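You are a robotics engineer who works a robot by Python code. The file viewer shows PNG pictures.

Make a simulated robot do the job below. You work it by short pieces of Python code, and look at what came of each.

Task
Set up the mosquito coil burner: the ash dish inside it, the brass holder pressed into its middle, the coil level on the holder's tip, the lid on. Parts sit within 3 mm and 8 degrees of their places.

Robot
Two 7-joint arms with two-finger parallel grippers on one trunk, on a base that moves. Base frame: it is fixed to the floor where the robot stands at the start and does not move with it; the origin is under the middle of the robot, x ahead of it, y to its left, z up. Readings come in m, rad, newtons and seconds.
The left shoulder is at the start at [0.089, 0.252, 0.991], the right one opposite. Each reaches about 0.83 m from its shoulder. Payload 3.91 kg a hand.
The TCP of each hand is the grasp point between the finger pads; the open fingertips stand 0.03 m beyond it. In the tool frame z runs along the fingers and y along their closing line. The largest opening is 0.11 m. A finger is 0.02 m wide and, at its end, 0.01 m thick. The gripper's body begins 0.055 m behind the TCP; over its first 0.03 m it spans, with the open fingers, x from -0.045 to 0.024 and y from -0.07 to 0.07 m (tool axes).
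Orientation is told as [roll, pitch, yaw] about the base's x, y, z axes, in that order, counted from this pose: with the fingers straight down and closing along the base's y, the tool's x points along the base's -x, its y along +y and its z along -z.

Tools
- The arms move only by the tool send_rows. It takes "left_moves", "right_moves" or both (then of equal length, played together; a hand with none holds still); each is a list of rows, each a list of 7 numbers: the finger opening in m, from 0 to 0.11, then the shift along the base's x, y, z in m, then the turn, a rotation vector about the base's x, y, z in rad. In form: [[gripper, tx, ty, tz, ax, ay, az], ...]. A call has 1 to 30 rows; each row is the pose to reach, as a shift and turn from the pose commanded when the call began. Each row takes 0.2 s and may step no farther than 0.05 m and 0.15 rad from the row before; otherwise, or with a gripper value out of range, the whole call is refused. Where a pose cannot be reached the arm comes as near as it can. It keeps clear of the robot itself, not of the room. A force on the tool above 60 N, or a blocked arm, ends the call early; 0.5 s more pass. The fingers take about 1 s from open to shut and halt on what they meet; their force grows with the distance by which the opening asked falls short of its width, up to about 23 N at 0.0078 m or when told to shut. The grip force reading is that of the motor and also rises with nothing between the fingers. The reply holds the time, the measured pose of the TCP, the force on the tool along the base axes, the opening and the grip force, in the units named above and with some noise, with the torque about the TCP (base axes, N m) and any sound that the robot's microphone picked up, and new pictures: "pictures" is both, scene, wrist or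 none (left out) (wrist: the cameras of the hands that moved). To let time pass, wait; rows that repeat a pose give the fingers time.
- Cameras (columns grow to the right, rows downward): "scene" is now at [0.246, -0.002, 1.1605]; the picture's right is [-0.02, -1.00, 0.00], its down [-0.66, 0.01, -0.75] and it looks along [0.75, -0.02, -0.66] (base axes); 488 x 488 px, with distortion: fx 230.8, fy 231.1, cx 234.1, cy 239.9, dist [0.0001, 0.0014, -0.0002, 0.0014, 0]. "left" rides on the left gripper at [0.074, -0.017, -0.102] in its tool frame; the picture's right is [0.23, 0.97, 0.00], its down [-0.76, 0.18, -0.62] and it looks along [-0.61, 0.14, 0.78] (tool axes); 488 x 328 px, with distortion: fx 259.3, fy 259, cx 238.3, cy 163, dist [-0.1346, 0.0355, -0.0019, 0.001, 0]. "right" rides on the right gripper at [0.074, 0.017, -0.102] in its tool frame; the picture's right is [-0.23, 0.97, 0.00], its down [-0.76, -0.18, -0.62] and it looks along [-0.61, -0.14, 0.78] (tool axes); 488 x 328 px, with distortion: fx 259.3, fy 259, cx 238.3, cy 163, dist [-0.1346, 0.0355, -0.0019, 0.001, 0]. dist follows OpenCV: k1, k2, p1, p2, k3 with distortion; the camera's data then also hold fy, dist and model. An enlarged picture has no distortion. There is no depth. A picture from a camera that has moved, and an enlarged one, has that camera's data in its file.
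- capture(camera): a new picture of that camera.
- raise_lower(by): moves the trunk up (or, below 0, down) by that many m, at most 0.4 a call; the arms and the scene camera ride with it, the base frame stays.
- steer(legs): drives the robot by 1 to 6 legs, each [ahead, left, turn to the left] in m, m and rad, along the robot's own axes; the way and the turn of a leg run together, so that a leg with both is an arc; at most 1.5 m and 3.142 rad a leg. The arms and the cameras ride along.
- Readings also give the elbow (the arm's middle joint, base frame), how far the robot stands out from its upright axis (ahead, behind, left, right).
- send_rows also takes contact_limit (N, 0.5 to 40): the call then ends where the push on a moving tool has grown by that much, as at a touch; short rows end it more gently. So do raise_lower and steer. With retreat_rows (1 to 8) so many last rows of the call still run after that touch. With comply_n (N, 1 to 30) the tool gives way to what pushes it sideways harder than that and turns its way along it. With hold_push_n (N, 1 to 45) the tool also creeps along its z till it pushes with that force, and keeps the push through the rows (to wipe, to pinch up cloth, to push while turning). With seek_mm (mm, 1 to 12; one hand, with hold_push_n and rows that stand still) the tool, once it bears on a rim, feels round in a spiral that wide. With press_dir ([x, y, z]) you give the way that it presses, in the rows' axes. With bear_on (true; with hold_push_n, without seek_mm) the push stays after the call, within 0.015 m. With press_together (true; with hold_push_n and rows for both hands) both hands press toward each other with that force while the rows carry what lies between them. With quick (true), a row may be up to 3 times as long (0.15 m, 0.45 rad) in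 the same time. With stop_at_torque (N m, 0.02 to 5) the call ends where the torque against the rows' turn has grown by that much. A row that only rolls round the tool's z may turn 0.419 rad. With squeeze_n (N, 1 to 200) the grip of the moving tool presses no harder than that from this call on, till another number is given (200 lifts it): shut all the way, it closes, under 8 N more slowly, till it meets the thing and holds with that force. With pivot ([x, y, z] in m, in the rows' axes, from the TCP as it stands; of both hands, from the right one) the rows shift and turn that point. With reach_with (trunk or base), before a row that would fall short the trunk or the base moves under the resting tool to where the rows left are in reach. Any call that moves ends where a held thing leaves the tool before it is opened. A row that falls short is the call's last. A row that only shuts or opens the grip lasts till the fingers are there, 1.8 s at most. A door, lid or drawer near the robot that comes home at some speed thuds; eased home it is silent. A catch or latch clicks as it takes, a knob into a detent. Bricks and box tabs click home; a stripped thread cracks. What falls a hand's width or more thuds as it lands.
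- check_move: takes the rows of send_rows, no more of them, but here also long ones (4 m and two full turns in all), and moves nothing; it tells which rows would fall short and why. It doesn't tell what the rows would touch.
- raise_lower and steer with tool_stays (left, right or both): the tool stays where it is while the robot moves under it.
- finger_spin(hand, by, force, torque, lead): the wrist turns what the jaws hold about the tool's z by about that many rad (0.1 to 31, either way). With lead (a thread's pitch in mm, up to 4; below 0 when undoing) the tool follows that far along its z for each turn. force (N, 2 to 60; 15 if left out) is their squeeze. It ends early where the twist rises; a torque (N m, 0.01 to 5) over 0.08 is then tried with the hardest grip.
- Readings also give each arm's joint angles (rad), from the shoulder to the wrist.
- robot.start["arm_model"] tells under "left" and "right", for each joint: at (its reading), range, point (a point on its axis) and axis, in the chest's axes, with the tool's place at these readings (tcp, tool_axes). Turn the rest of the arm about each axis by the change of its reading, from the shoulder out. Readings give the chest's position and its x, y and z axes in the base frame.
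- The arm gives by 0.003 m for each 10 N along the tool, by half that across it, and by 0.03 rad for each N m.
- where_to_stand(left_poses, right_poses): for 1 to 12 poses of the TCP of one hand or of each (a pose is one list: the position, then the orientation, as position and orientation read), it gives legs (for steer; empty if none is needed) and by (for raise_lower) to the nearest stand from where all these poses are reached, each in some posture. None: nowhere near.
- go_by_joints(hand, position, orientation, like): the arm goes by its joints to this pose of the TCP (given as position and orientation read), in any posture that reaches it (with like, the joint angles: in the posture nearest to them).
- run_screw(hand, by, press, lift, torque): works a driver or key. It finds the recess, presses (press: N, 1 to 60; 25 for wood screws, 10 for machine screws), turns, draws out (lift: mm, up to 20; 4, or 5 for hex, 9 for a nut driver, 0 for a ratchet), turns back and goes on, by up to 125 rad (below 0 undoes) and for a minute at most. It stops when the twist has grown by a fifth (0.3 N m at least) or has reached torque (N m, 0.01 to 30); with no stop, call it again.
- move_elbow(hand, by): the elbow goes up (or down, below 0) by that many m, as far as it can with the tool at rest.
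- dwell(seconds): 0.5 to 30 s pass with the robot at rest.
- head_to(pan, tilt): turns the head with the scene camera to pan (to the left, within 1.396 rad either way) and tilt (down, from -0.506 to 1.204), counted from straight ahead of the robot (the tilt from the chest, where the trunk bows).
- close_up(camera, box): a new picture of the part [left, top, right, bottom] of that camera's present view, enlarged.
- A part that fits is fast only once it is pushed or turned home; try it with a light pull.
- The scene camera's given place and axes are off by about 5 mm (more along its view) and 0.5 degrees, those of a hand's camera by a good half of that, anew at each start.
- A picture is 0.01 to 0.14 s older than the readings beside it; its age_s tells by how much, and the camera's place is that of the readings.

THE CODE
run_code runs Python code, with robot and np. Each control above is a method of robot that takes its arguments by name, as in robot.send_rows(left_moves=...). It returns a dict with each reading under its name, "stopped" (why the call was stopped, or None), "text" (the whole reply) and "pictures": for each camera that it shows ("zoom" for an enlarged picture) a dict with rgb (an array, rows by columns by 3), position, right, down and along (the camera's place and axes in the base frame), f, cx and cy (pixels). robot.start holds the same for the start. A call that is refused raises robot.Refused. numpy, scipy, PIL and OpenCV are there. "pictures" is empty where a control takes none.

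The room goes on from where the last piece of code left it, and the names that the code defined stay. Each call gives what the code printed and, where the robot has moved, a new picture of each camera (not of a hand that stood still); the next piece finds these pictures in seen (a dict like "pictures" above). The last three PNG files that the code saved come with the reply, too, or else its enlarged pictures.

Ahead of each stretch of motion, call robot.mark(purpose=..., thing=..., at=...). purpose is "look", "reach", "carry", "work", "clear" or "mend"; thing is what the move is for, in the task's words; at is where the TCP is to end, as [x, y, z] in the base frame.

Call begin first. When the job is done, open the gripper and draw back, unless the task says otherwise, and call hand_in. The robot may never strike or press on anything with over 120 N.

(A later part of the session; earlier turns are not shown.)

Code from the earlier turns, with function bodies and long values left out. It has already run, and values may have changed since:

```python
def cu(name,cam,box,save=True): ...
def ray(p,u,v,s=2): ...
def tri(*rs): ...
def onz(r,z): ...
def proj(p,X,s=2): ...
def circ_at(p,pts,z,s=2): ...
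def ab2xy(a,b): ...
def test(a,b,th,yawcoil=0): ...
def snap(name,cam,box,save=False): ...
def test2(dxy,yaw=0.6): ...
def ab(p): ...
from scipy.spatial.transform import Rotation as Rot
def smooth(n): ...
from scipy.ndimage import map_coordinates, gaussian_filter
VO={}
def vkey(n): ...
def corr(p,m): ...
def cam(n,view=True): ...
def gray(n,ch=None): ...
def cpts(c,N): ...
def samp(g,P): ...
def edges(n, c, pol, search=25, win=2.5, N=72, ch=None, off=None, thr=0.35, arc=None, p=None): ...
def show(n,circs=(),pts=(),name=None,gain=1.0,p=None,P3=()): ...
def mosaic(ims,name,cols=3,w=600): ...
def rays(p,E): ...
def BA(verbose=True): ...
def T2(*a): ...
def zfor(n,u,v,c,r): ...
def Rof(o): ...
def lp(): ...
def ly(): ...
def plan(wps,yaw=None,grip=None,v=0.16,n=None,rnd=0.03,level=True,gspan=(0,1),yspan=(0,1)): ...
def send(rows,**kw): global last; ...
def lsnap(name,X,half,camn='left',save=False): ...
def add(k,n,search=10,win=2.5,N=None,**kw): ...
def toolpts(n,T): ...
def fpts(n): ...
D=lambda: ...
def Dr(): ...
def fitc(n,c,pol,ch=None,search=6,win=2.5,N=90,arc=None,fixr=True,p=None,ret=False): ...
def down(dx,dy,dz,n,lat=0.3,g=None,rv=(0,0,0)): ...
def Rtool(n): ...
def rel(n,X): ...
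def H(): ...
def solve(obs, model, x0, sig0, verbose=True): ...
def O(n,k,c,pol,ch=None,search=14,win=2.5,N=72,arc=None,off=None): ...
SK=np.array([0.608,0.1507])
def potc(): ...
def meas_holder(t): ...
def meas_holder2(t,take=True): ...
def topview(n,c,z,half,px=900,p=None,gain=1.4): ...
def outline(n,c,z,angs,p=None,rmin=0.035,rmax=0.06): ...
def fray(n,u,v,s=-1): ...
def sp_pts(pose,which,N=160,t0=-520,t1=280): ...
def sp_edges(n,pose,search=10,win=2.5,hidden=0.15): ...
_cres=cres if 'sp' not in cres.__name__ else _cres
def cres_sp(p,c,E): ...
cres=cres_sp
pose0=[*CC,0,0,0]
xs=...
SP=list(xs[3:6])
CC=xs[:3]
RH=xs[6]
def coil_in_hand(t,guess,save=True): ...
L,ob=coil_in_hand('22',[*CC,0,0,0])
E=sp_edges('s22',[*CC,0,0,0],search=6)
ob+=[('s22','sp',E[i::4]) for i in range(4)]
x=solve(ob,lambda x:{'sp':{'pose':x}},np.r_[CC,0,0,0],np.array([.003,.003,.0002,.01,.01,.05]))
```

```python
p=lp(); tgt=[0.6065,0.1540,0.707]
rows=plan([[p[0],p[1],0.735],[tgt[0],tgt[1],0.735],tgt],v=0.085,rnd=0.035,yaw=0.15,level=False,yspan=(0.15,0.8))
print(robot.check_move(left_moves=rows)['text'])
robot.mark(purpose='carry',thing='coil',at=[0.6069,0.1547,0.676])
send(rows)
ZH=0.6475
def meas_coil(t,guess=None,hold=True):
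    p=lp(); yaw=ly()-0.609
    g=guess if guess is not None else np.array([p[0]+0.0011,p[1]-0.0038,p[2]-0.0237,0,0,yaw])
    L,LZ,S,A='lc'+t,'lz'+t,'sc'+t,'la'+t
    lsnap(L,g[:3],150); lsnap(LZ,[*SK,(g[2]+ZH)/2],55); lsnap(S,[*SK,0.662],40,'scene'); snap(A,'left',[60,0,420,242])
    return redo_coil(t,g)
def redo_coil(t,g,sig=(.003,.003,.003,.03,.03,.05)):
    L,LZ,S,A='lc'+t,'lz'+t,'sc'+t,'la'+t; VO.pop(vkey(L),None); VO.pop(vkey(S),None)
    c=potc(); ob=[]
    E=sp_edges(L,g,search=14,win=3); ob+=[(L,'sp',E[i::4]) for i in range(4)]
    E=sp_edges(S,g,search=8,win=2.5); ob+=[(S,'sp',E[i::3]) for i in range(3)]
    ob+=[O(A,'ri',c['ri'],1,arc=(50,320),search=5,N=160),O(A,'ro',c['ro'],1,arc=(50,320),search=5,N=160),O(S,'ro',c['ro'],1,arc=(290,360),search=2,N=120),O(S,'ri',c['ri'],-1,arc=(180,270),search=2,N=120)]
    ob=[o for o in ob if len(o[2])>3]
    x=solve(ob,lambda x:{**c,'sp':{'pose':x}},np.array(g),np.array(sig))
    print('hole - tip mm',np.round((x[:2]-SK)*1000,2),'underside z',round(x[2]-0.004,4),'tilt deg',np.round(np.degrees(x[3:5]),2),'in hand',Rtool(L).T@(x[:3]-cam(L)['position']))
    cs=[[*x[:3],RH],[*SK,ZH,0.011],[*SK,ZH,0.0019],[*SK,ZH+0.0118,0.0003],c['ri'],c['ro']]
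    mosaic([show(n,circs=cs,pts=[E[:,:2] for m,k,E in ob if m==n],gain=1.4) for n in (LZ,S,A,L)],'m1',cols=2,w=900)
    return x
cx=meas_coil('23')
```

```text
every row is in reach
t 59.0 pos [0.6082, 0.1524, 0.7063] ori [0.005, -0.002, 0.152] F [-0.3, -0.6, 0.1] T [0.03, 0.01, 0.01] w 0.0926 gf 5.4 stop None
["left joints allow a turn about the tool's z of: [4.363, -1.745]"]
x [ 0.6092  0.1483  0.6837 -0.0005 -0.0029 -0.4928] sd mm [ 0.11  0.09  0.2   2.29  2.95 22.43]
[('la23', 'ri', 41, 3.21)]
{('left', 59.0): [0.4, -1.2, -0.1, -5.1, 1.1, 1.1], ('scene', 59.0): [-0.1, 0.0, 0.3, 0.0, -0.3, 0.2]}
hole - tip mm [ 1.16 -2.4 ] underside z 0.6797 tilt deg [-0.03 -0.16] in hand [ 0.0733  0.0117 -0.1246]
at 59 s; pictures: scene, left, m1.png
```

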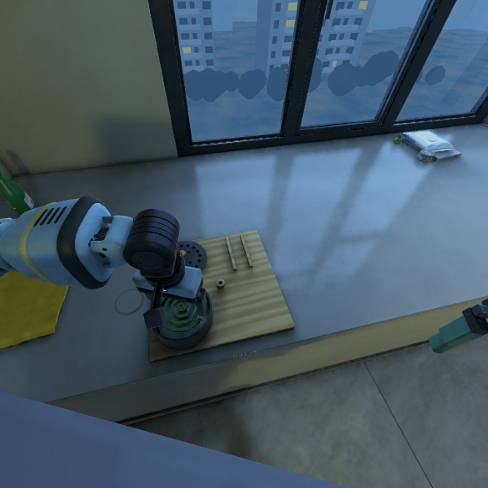

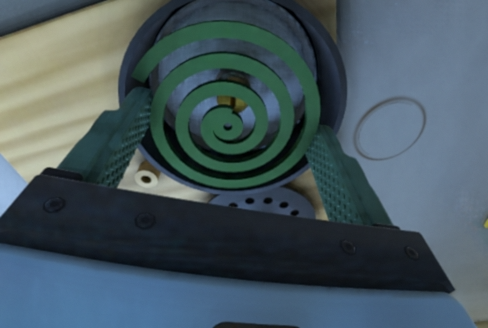

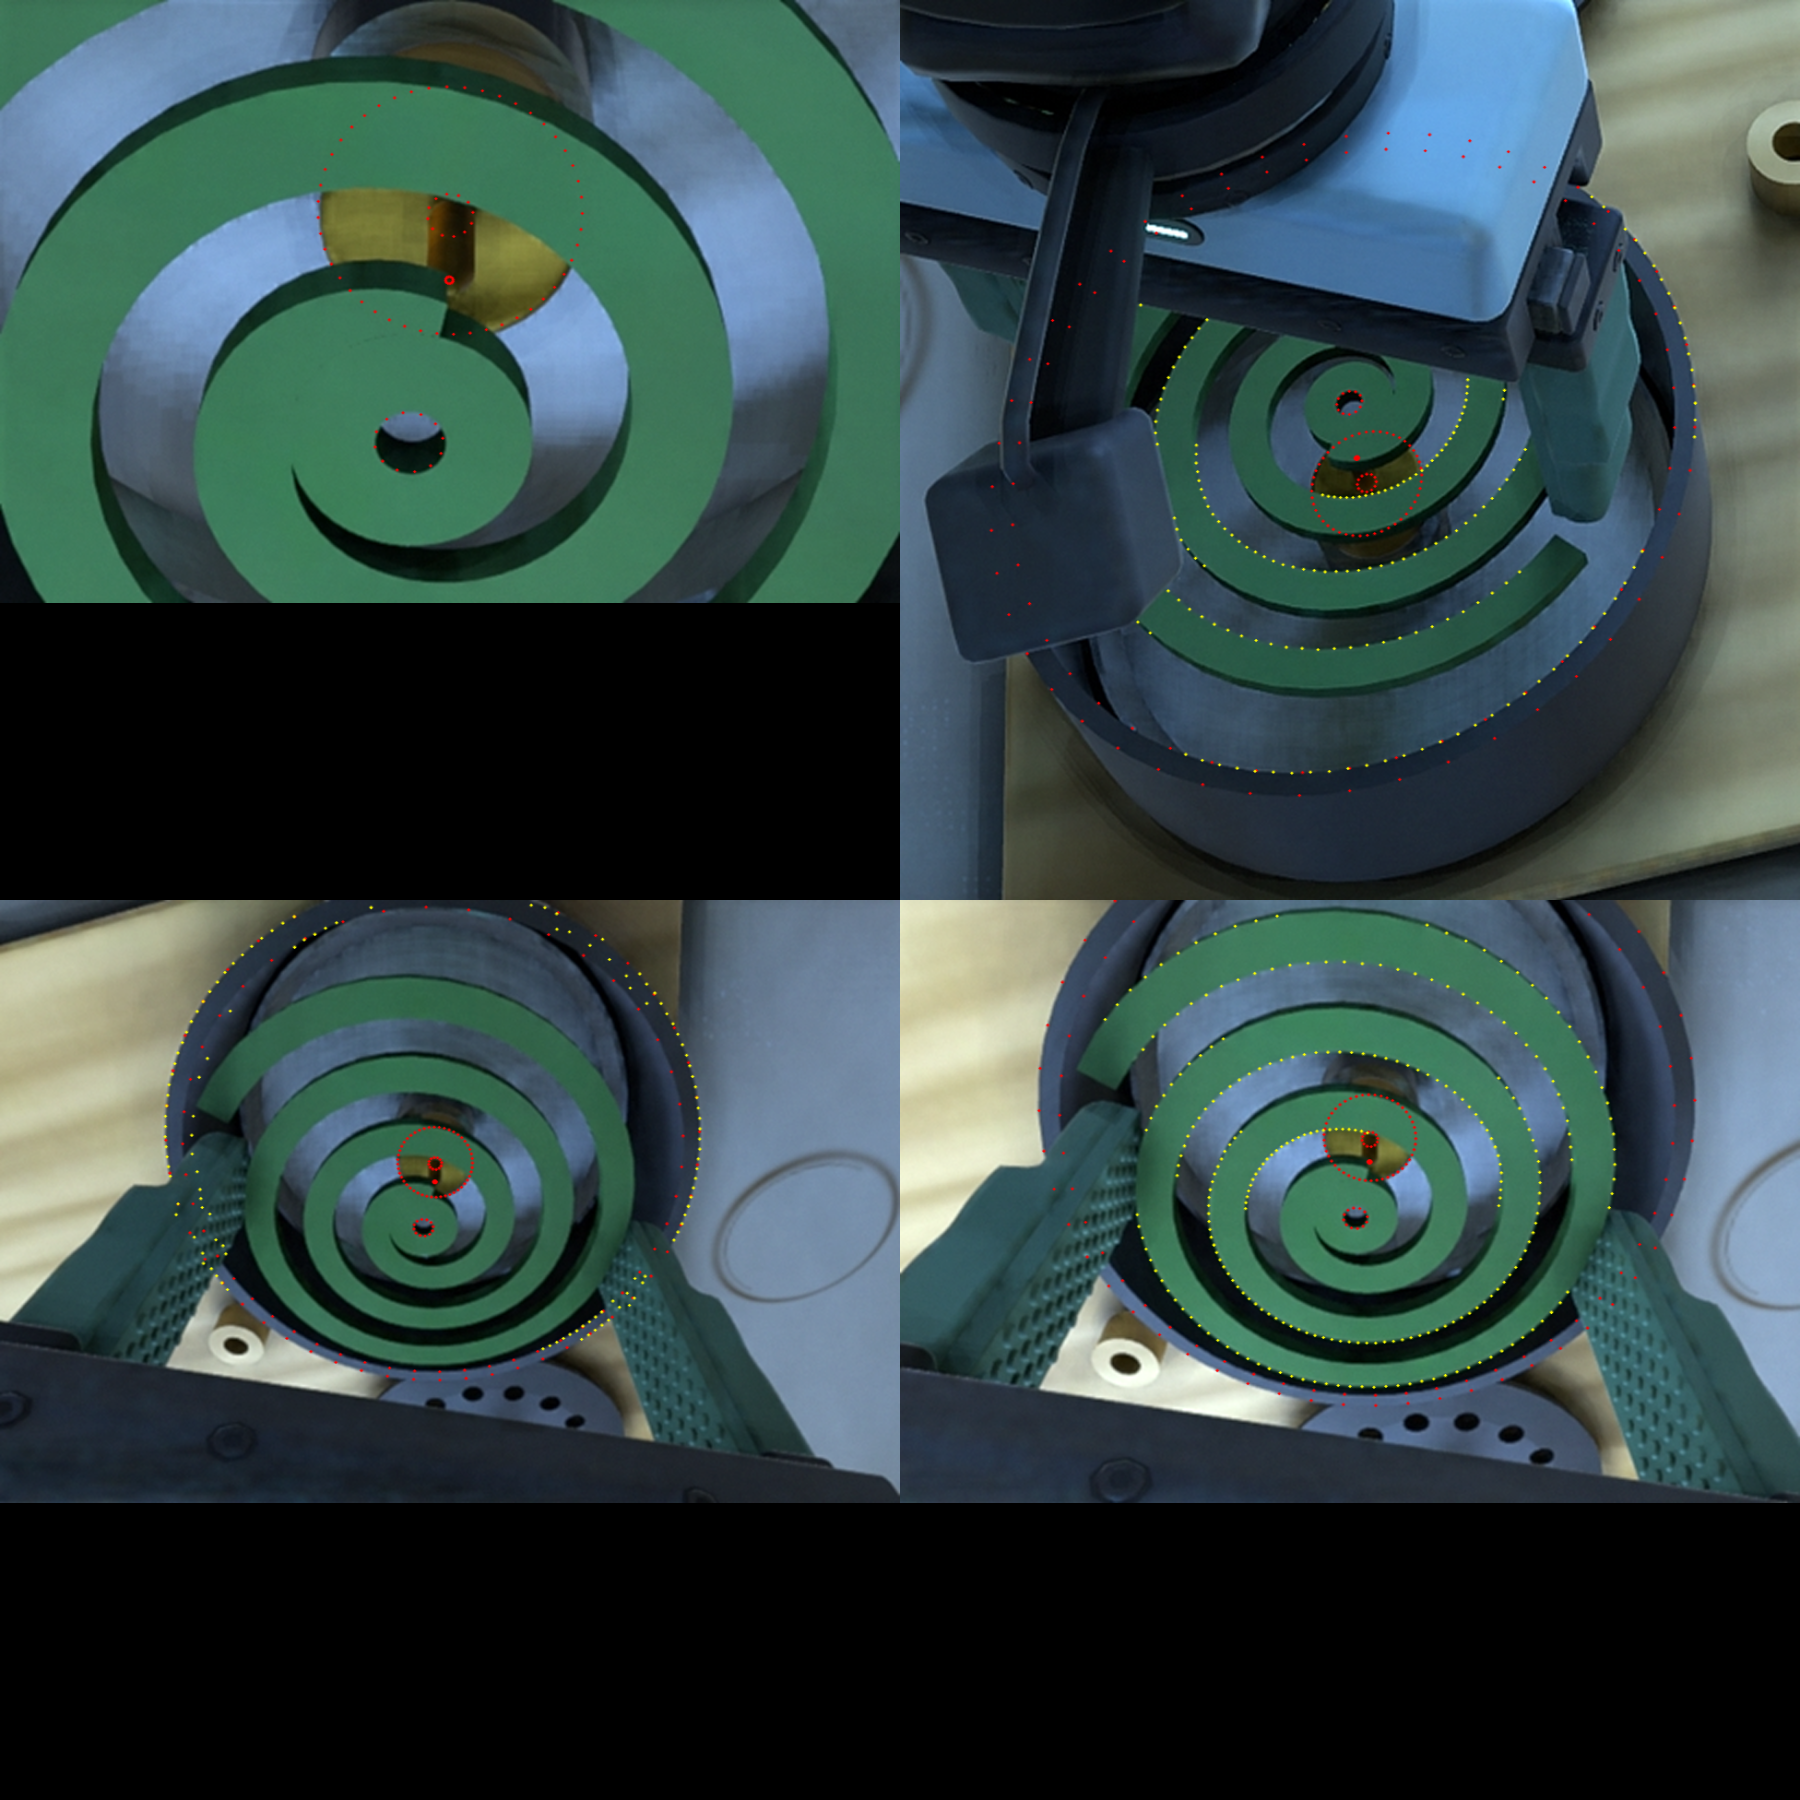

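```python
send(down(-0.0013,0.0012,-0.0155,4,lat=0.5),contact_limit=2.5)
cx=meas_coil('24')
```

```text
t 60.1 pos [0.6068, 0.1522, 0.6923] ori [0.005, -0.002, 0.152] F [-0.2, -0.2, -0.2] T [0.0, 0.01, -0.01] w 0.0926 gf 5.8 stop None
["left joints allow a turn about the tool's z of: [4.363, -1.745]"]
x [ 0.607   0.1497  0.6684  0.0004 -0.0023 -0.4673] sd mm [ 0.1   0.08  0.18  2.43  3.08 22.15]
[]
{('left', 60.1): [0.4, -1.4, -0.2, -3.1, 0.3, 0.5], ('scene', 60.1): [-0.2, 0.0, 0.2, 0.0, -0.3, 0.1]}
hole - tip mm [-1.   -1.04] underside z 0.6644 tilt deg [ 0.02 -0.13] in hand [ 0.0731  0.0118 -0.1245]
at 60 s; pictures: scene, left, m1.png
```

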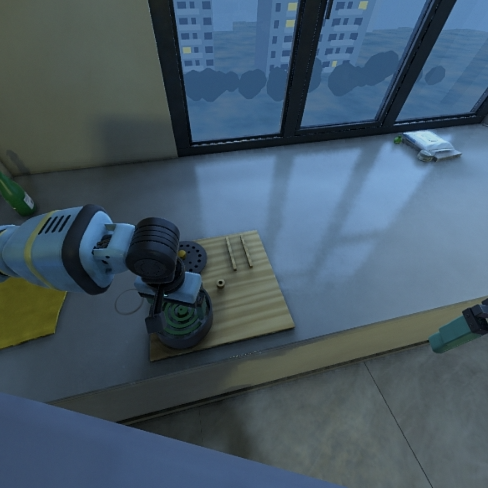

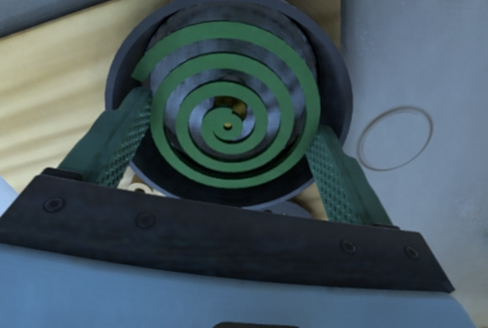

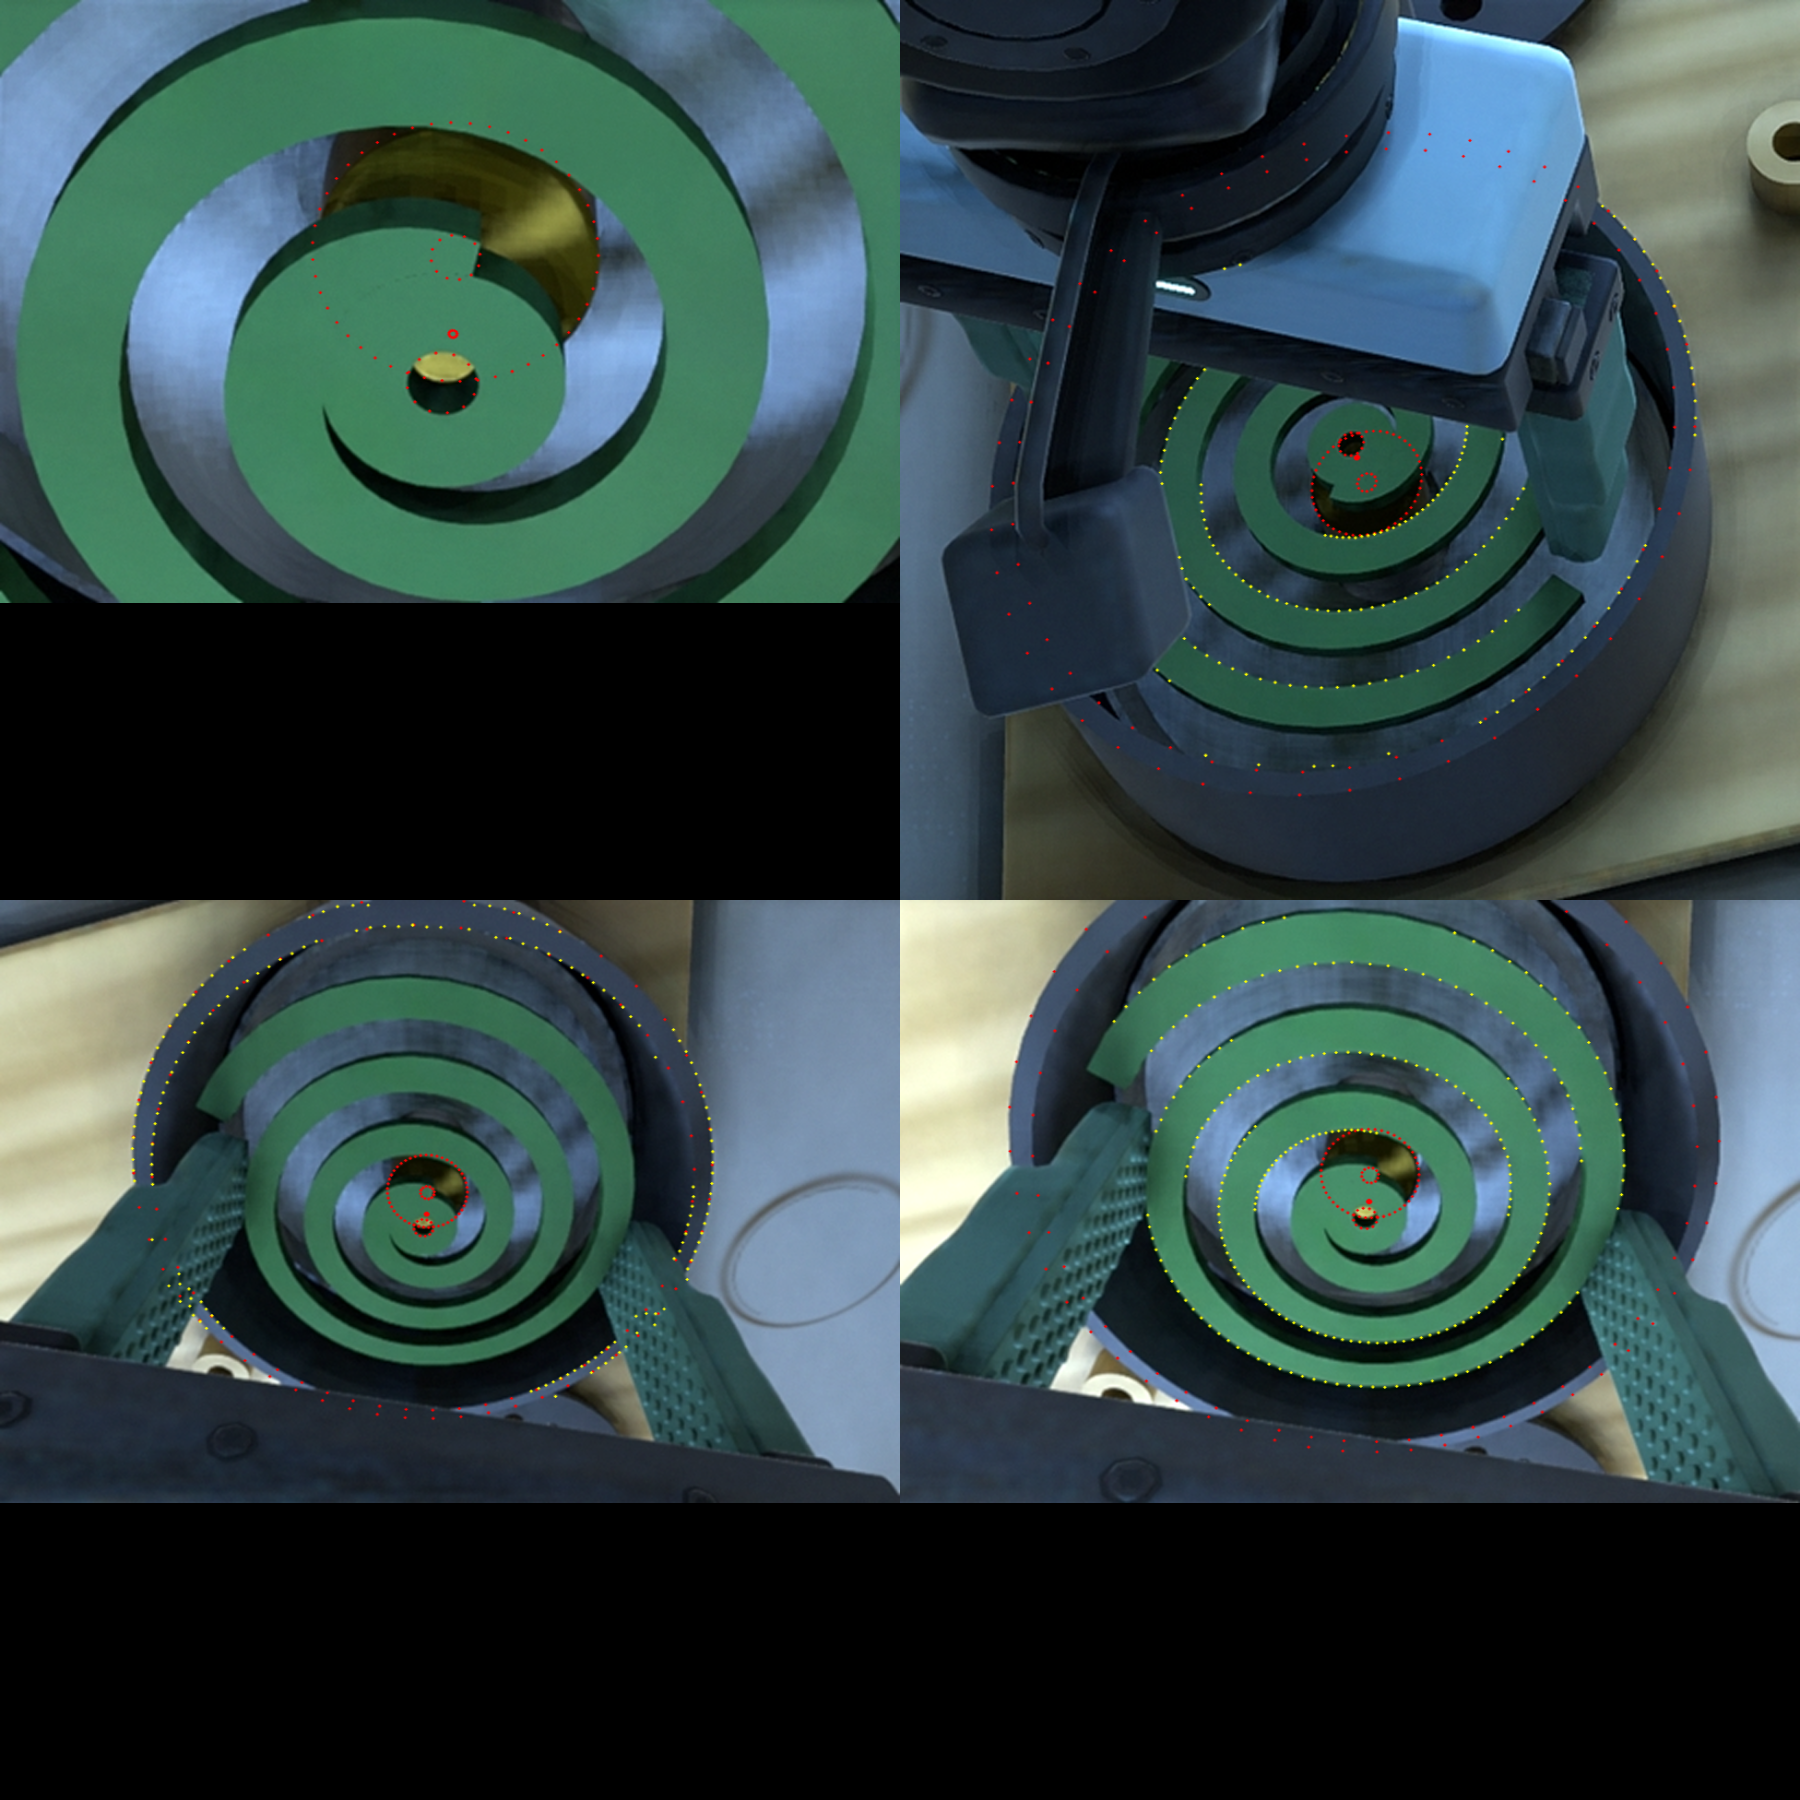

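```python
send(down(0.0007,0.0007,-0.003,2,lat=0.5),contact_limit=2.5)
cx=meas_coil('25')
```

```text
t 60.9 pos [0.6066, 0.1547, 0.6884] ori [0.005, 0.0, 0.152] F [-1.2, -1.2, -0.2] T [-0.02, 0.01, 0.01] w 0.0926 gf 5.3 stop None
["left joints allow a turn about the tool's z of: [4.363, -1.745]"]
x [ 0.6085  0.1501  0.6649  0.0004 -0.0045 -0.4753] sd mm [ 0.1   0.08  0.18  2.47  3.13 21.98]
[]
{('left', 60.9): [-0.8, -0.6, 0.4, -3.8, -1.0, 0.8], ('scene', 60.9): [-0.2, 0.0, 0.1, 0.1, -0.3, 0.1]}
hole - tip mm [ 0.45 -0.61] underside z 0.6609 tilt deg [ 0.02 -0.26] in hand [ 0.0737  0.0115 -0.1243]
at 61 s; pictures: scene, left, m1.png
```

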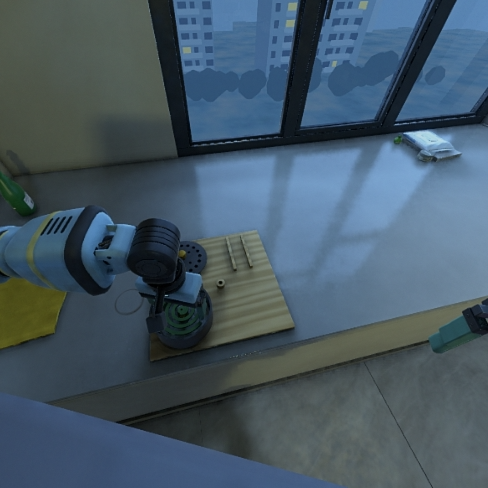

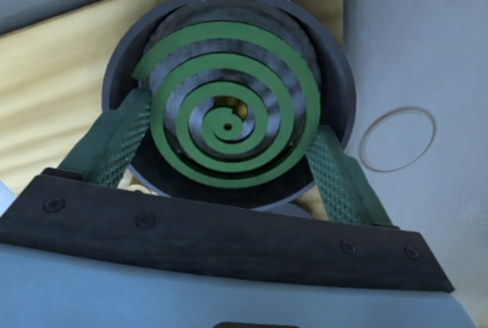

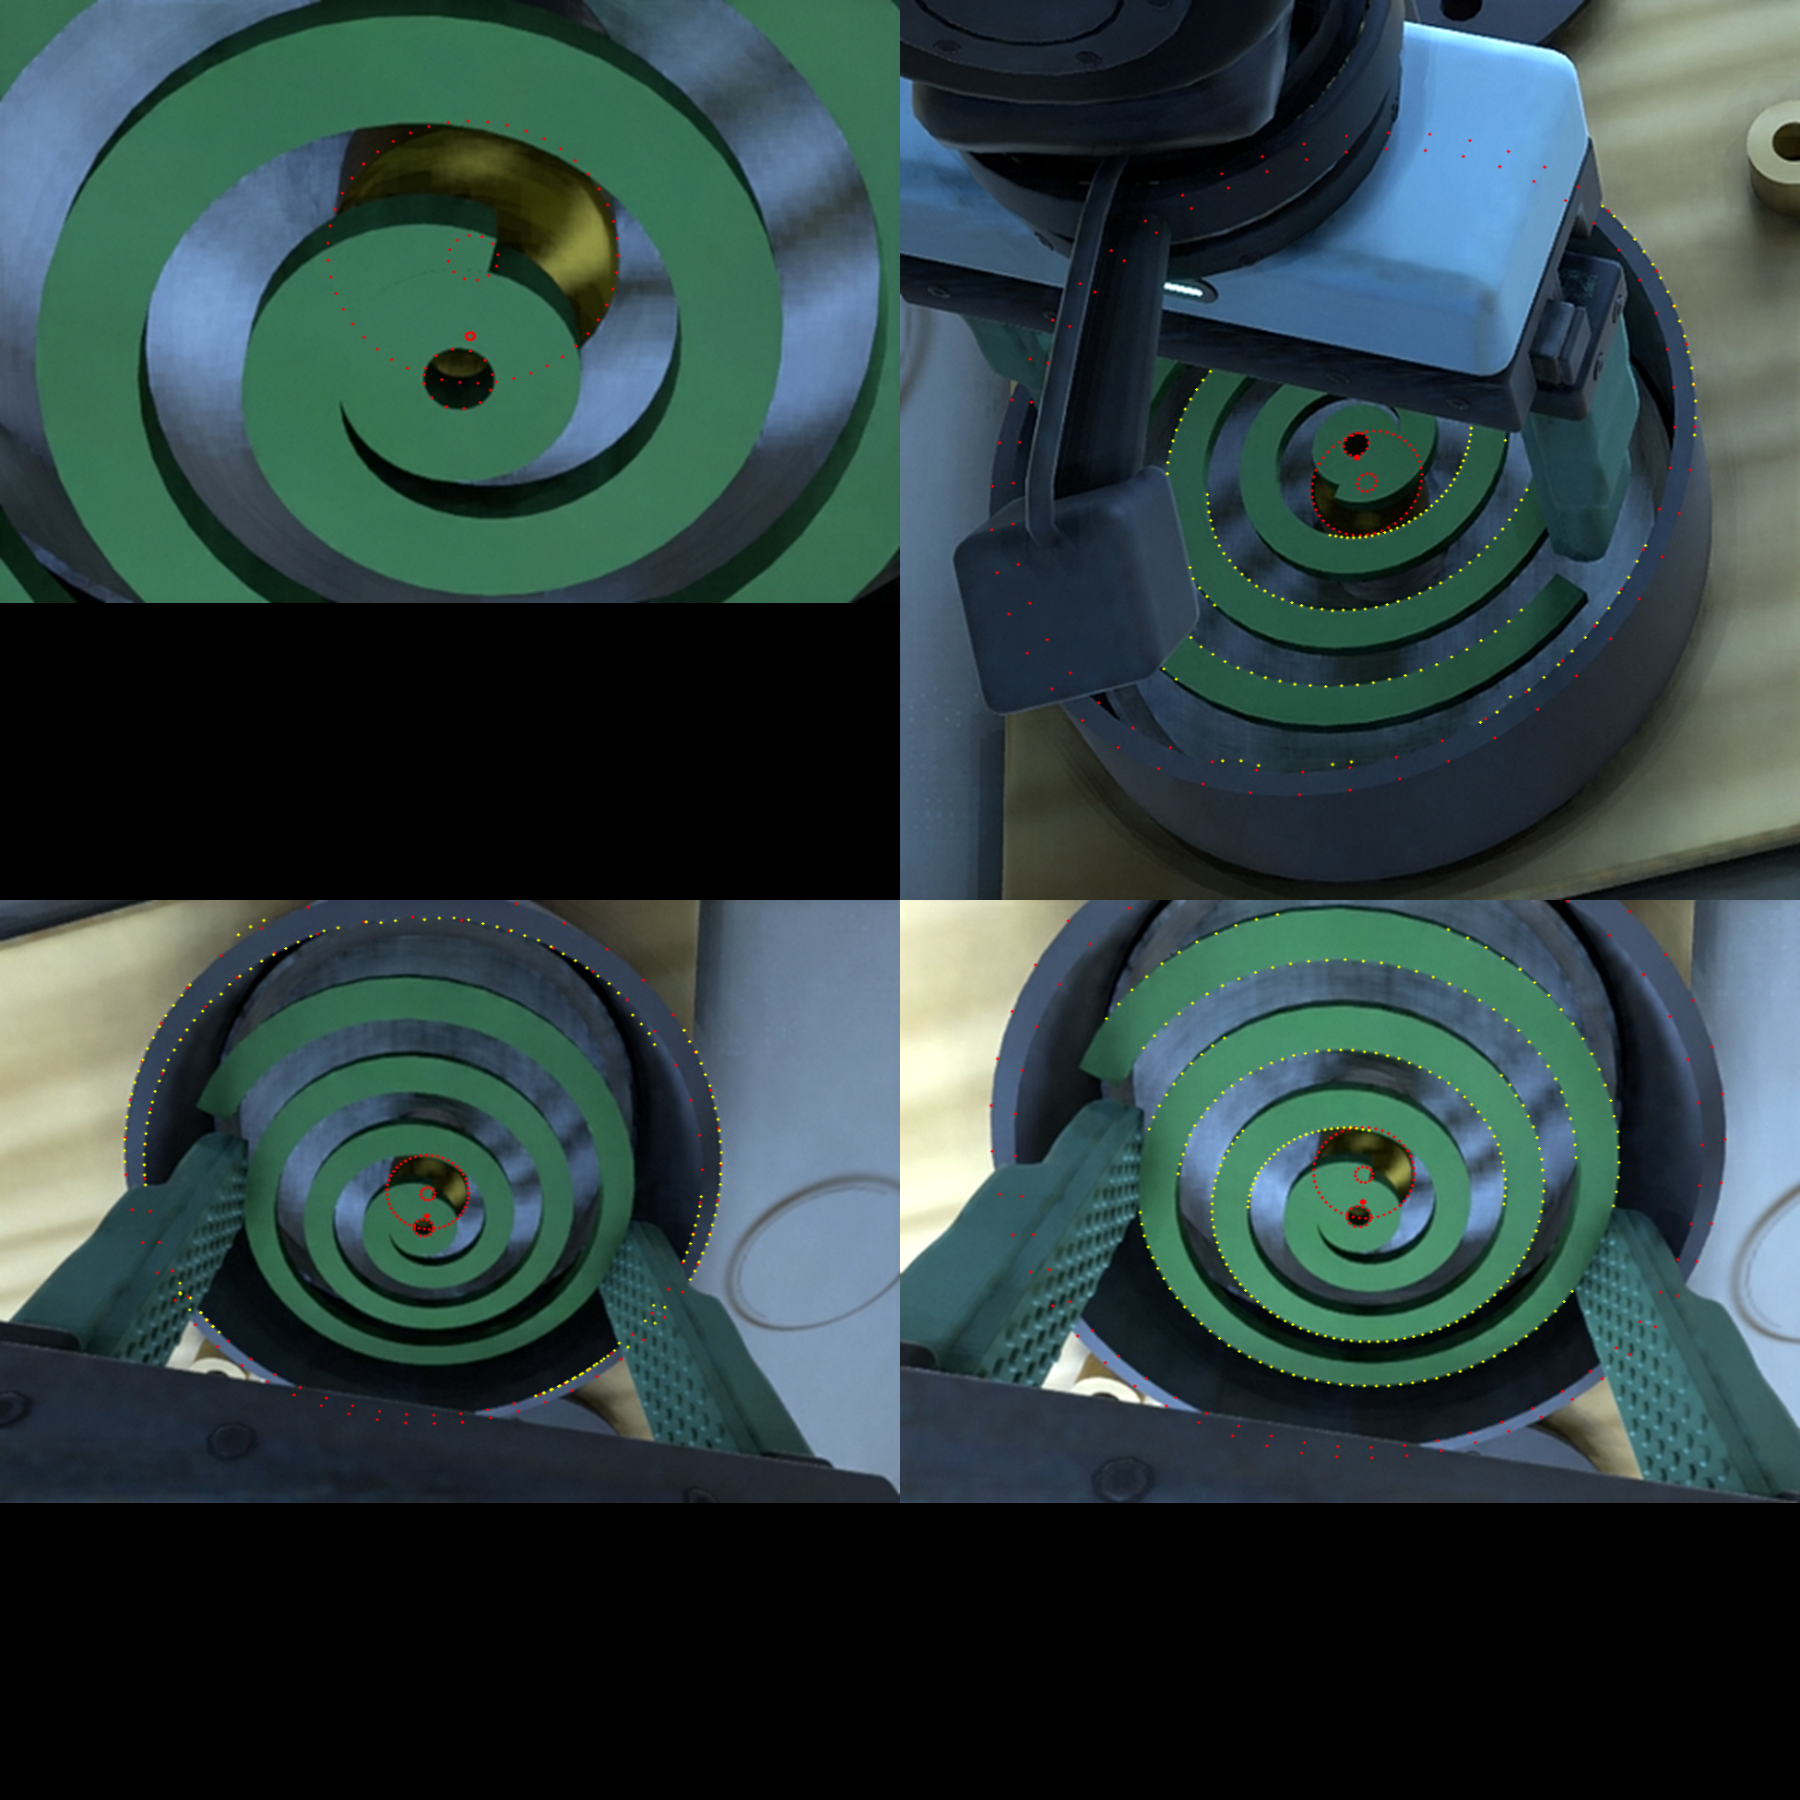

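```python
send(down(-0.0002,0.0003,-0.0124,8,lat=0.15),contact_limit=2.5)
cx=meas_coil('26')
```

```text
t 62.9 pos [0.606, 0.1527, 0.6782] ori [0.007, -0.002, 0.152] F [0.5, -0.1, -0.2] T [0.01, -0.03, -0.04] w 0.0926 gf 5.8 stop None
["left joints allow a turn about the tool's z of: [4.363, -1.745]"]
x [ 0.6076  0.1501  0.6535  0.0025 -0.0036 -0.4629] sd mm [ 0.11  0.08  0.21  2.83  3.36 23.43]
[('la26', 'ri', 69, 0.38), ('sc26', 'ri', 11, 4.13)]
{('left', 62.9): [-1.1, -1.2, 0.0, -3.6, -1.4, 2.1], ('scene', 62.9): [-0.2, 0.0, 0.2, 0.2, -0.4, 0.1]}
hole - tip mm [-0.45 -0.58] underside z 0.6495 tilt deg [ 0.14 -0.21] in hand [ 0.0732  0.0114 -0.1246]
at 63 s; pictures: scene, left, m1.png
```

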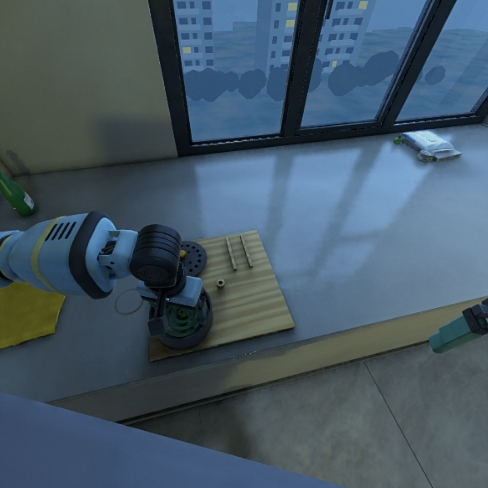

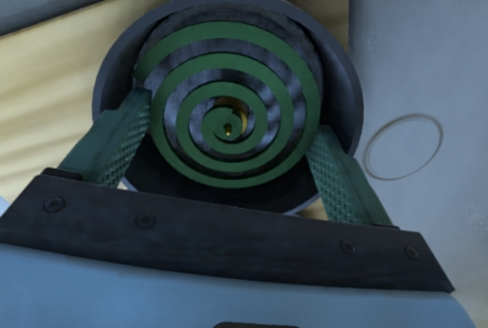

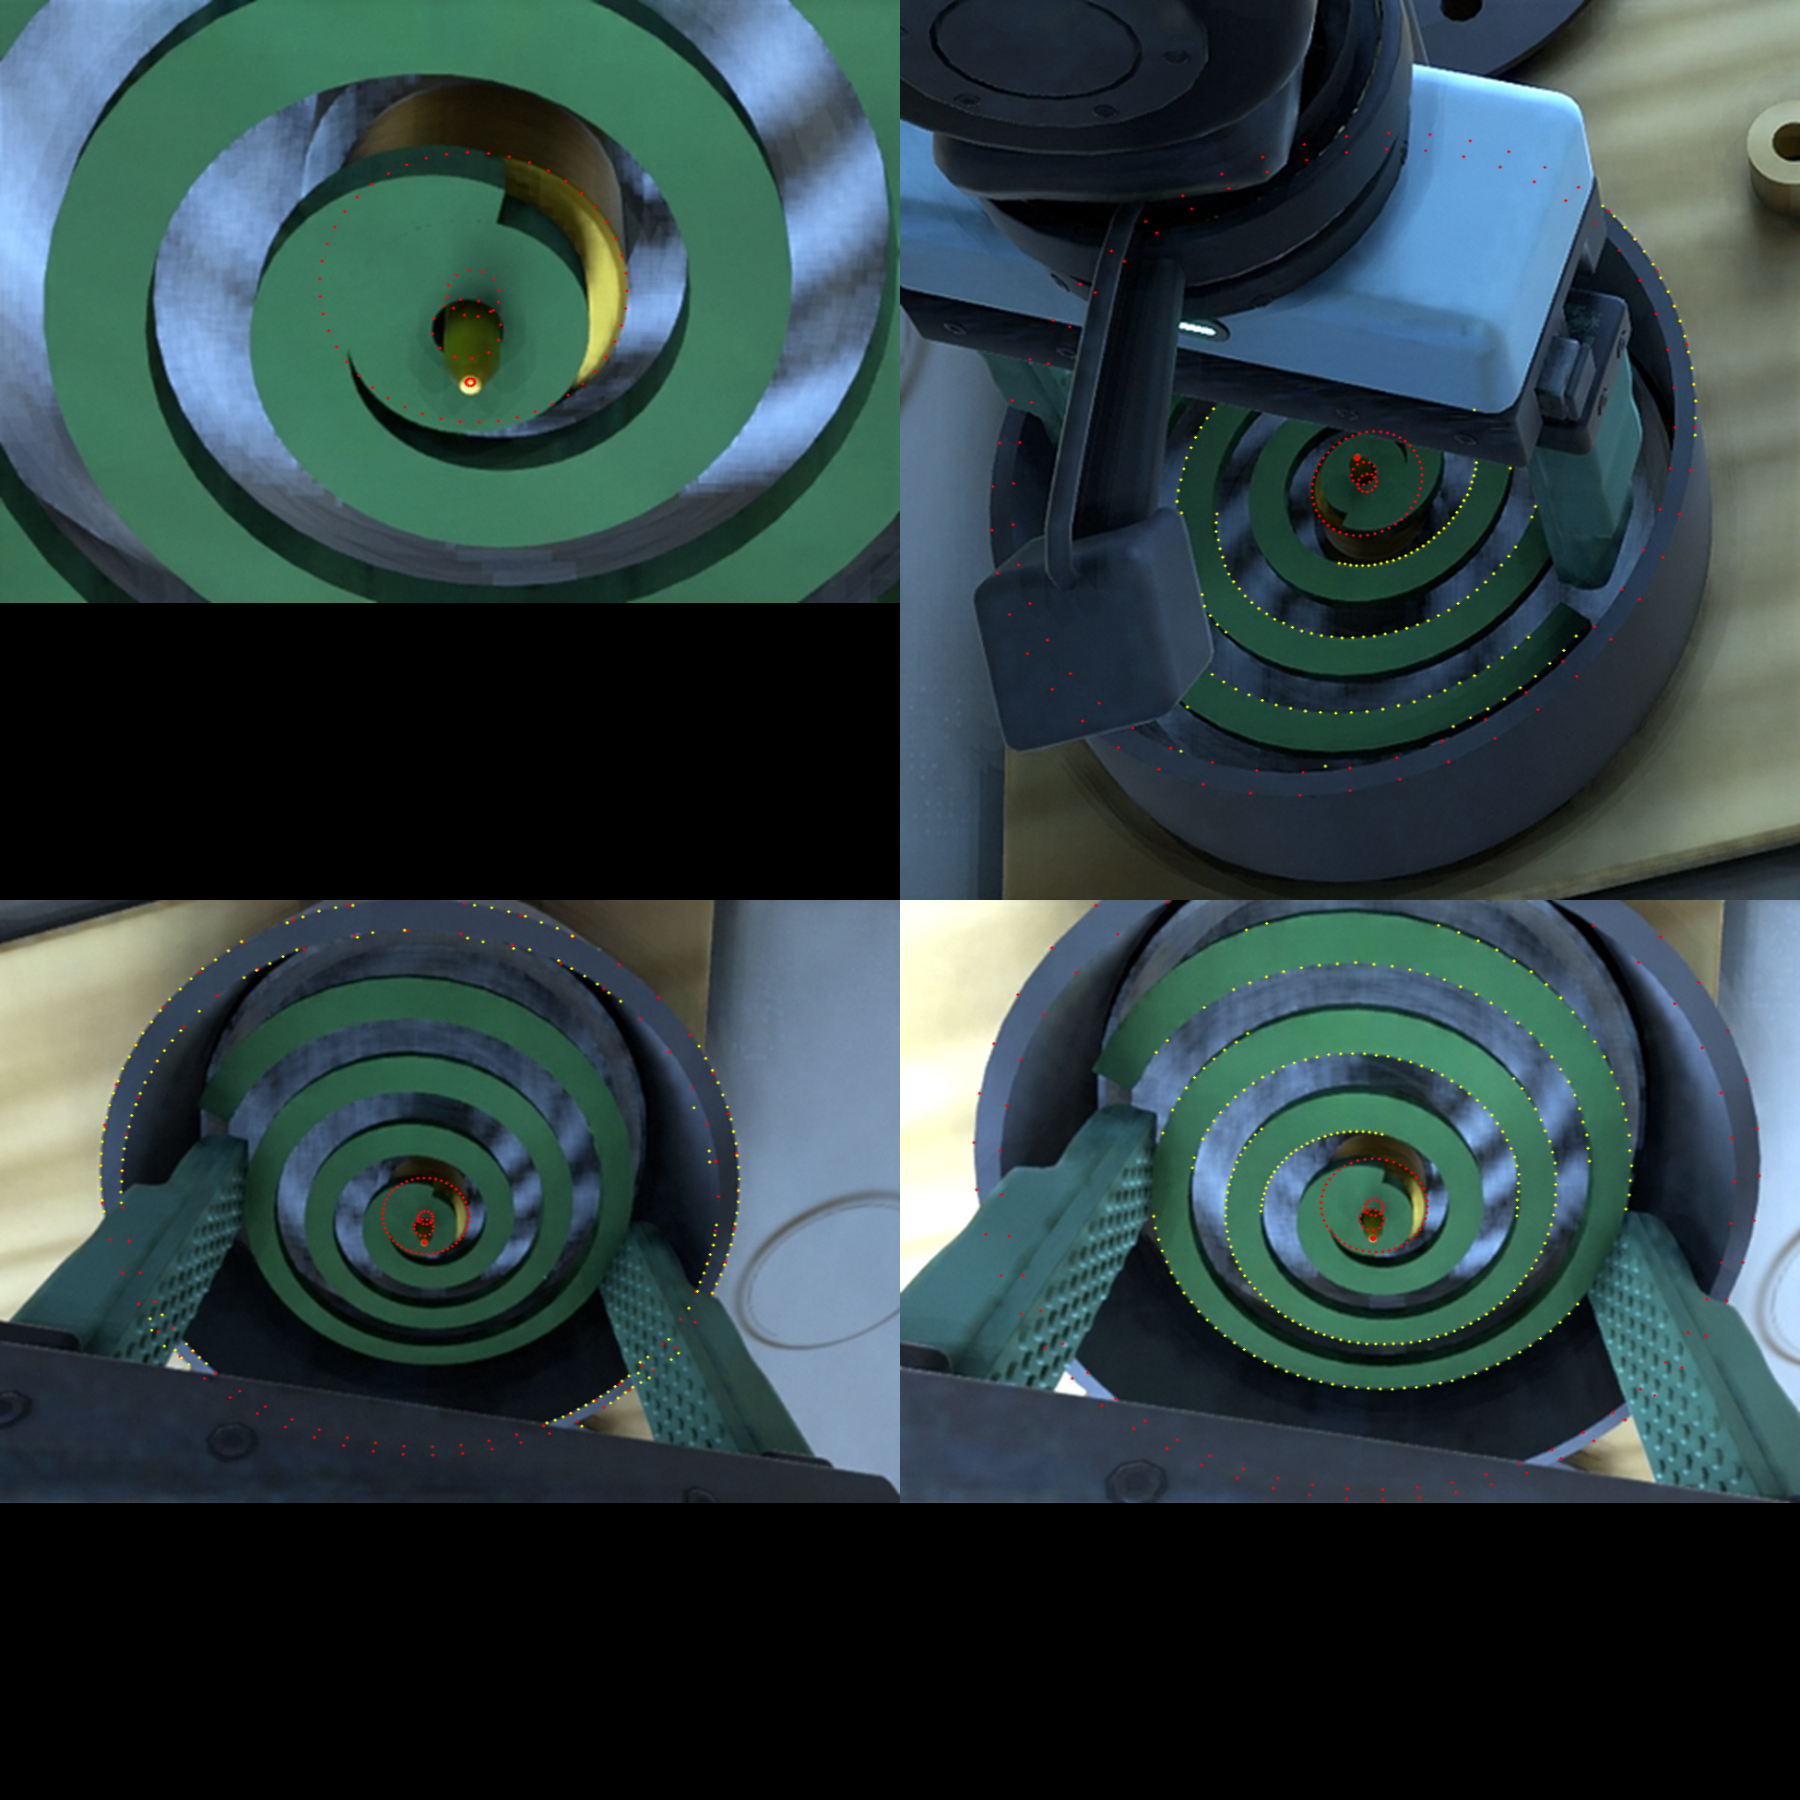

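```python
send([[0.0,0,0,-0.0007,0,0,0],[0.0,0,0,-0.0013,0,0,0]],contact_limit=2.5)
robot.mark(purpose='clear',thing='coil',at=[0.606,0.1527,0.72])
send([[0.0972,0,0,0,0,0,0]])
cx=meas_coil('27',guess=np.array([*SK,0.652,0,0,-0.46]))
```

```text
t 63.9 pos [0.6071, 0.1552, 0.6762] ori [0.005, -0.002, 0.152] F [-0.4, -0.3, 0.8] T [0.02, 0.05, 0.03] w 0.0926 gf 5.9 stop stopped in row 2 (left hand): the force on the tool changed by as much as was asked; the commanded pose now lies on the row's line, as far along as the tool got
["left joints allow a turn about the tool's z of: [4.363, -1.745]", "stopped in row 2 (left hand): the force on the tool changed by as much as was asked; the commanded pose now lies on the row's line, as far along as the tool got"]
t 64.5 pos [0.6071, 0.1552, 0.6762] ori [0.005, -0.002, 0.152] F [-0.5, 0.0, 0.6] T [0.04, -0.04, 0.04] w 0.0977 gf 0.1 stop None
["left joints allow a turn about the tool's z of: [4.363, -1.745]"]
x [ 0.6076  0.1502  0.6527  0.0059 -0.0043 -0.4663] sd mm [ 0.1   0.07  0.21  2.91  3.33 23.11]
[('la27', 'ro', 55, 0.44), ('sc27', 'ri', 13, 3.5)]
{('left', 64.5): [0.2, -1.6, 1.2, -3.2, 0.7, 1.5], ('scene', 64.5): [-0.2, 0.1, 0.2, 0.1, -0.3, 0.1]}
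hole - tip mm [-0.42 -0.46] underside z 0.6487 tilt deg [ 0.34 -0.24] in hand [ 0.0733  0.0118 -0.1247]
at 65 s; pictures: scene, left, m1.png
```

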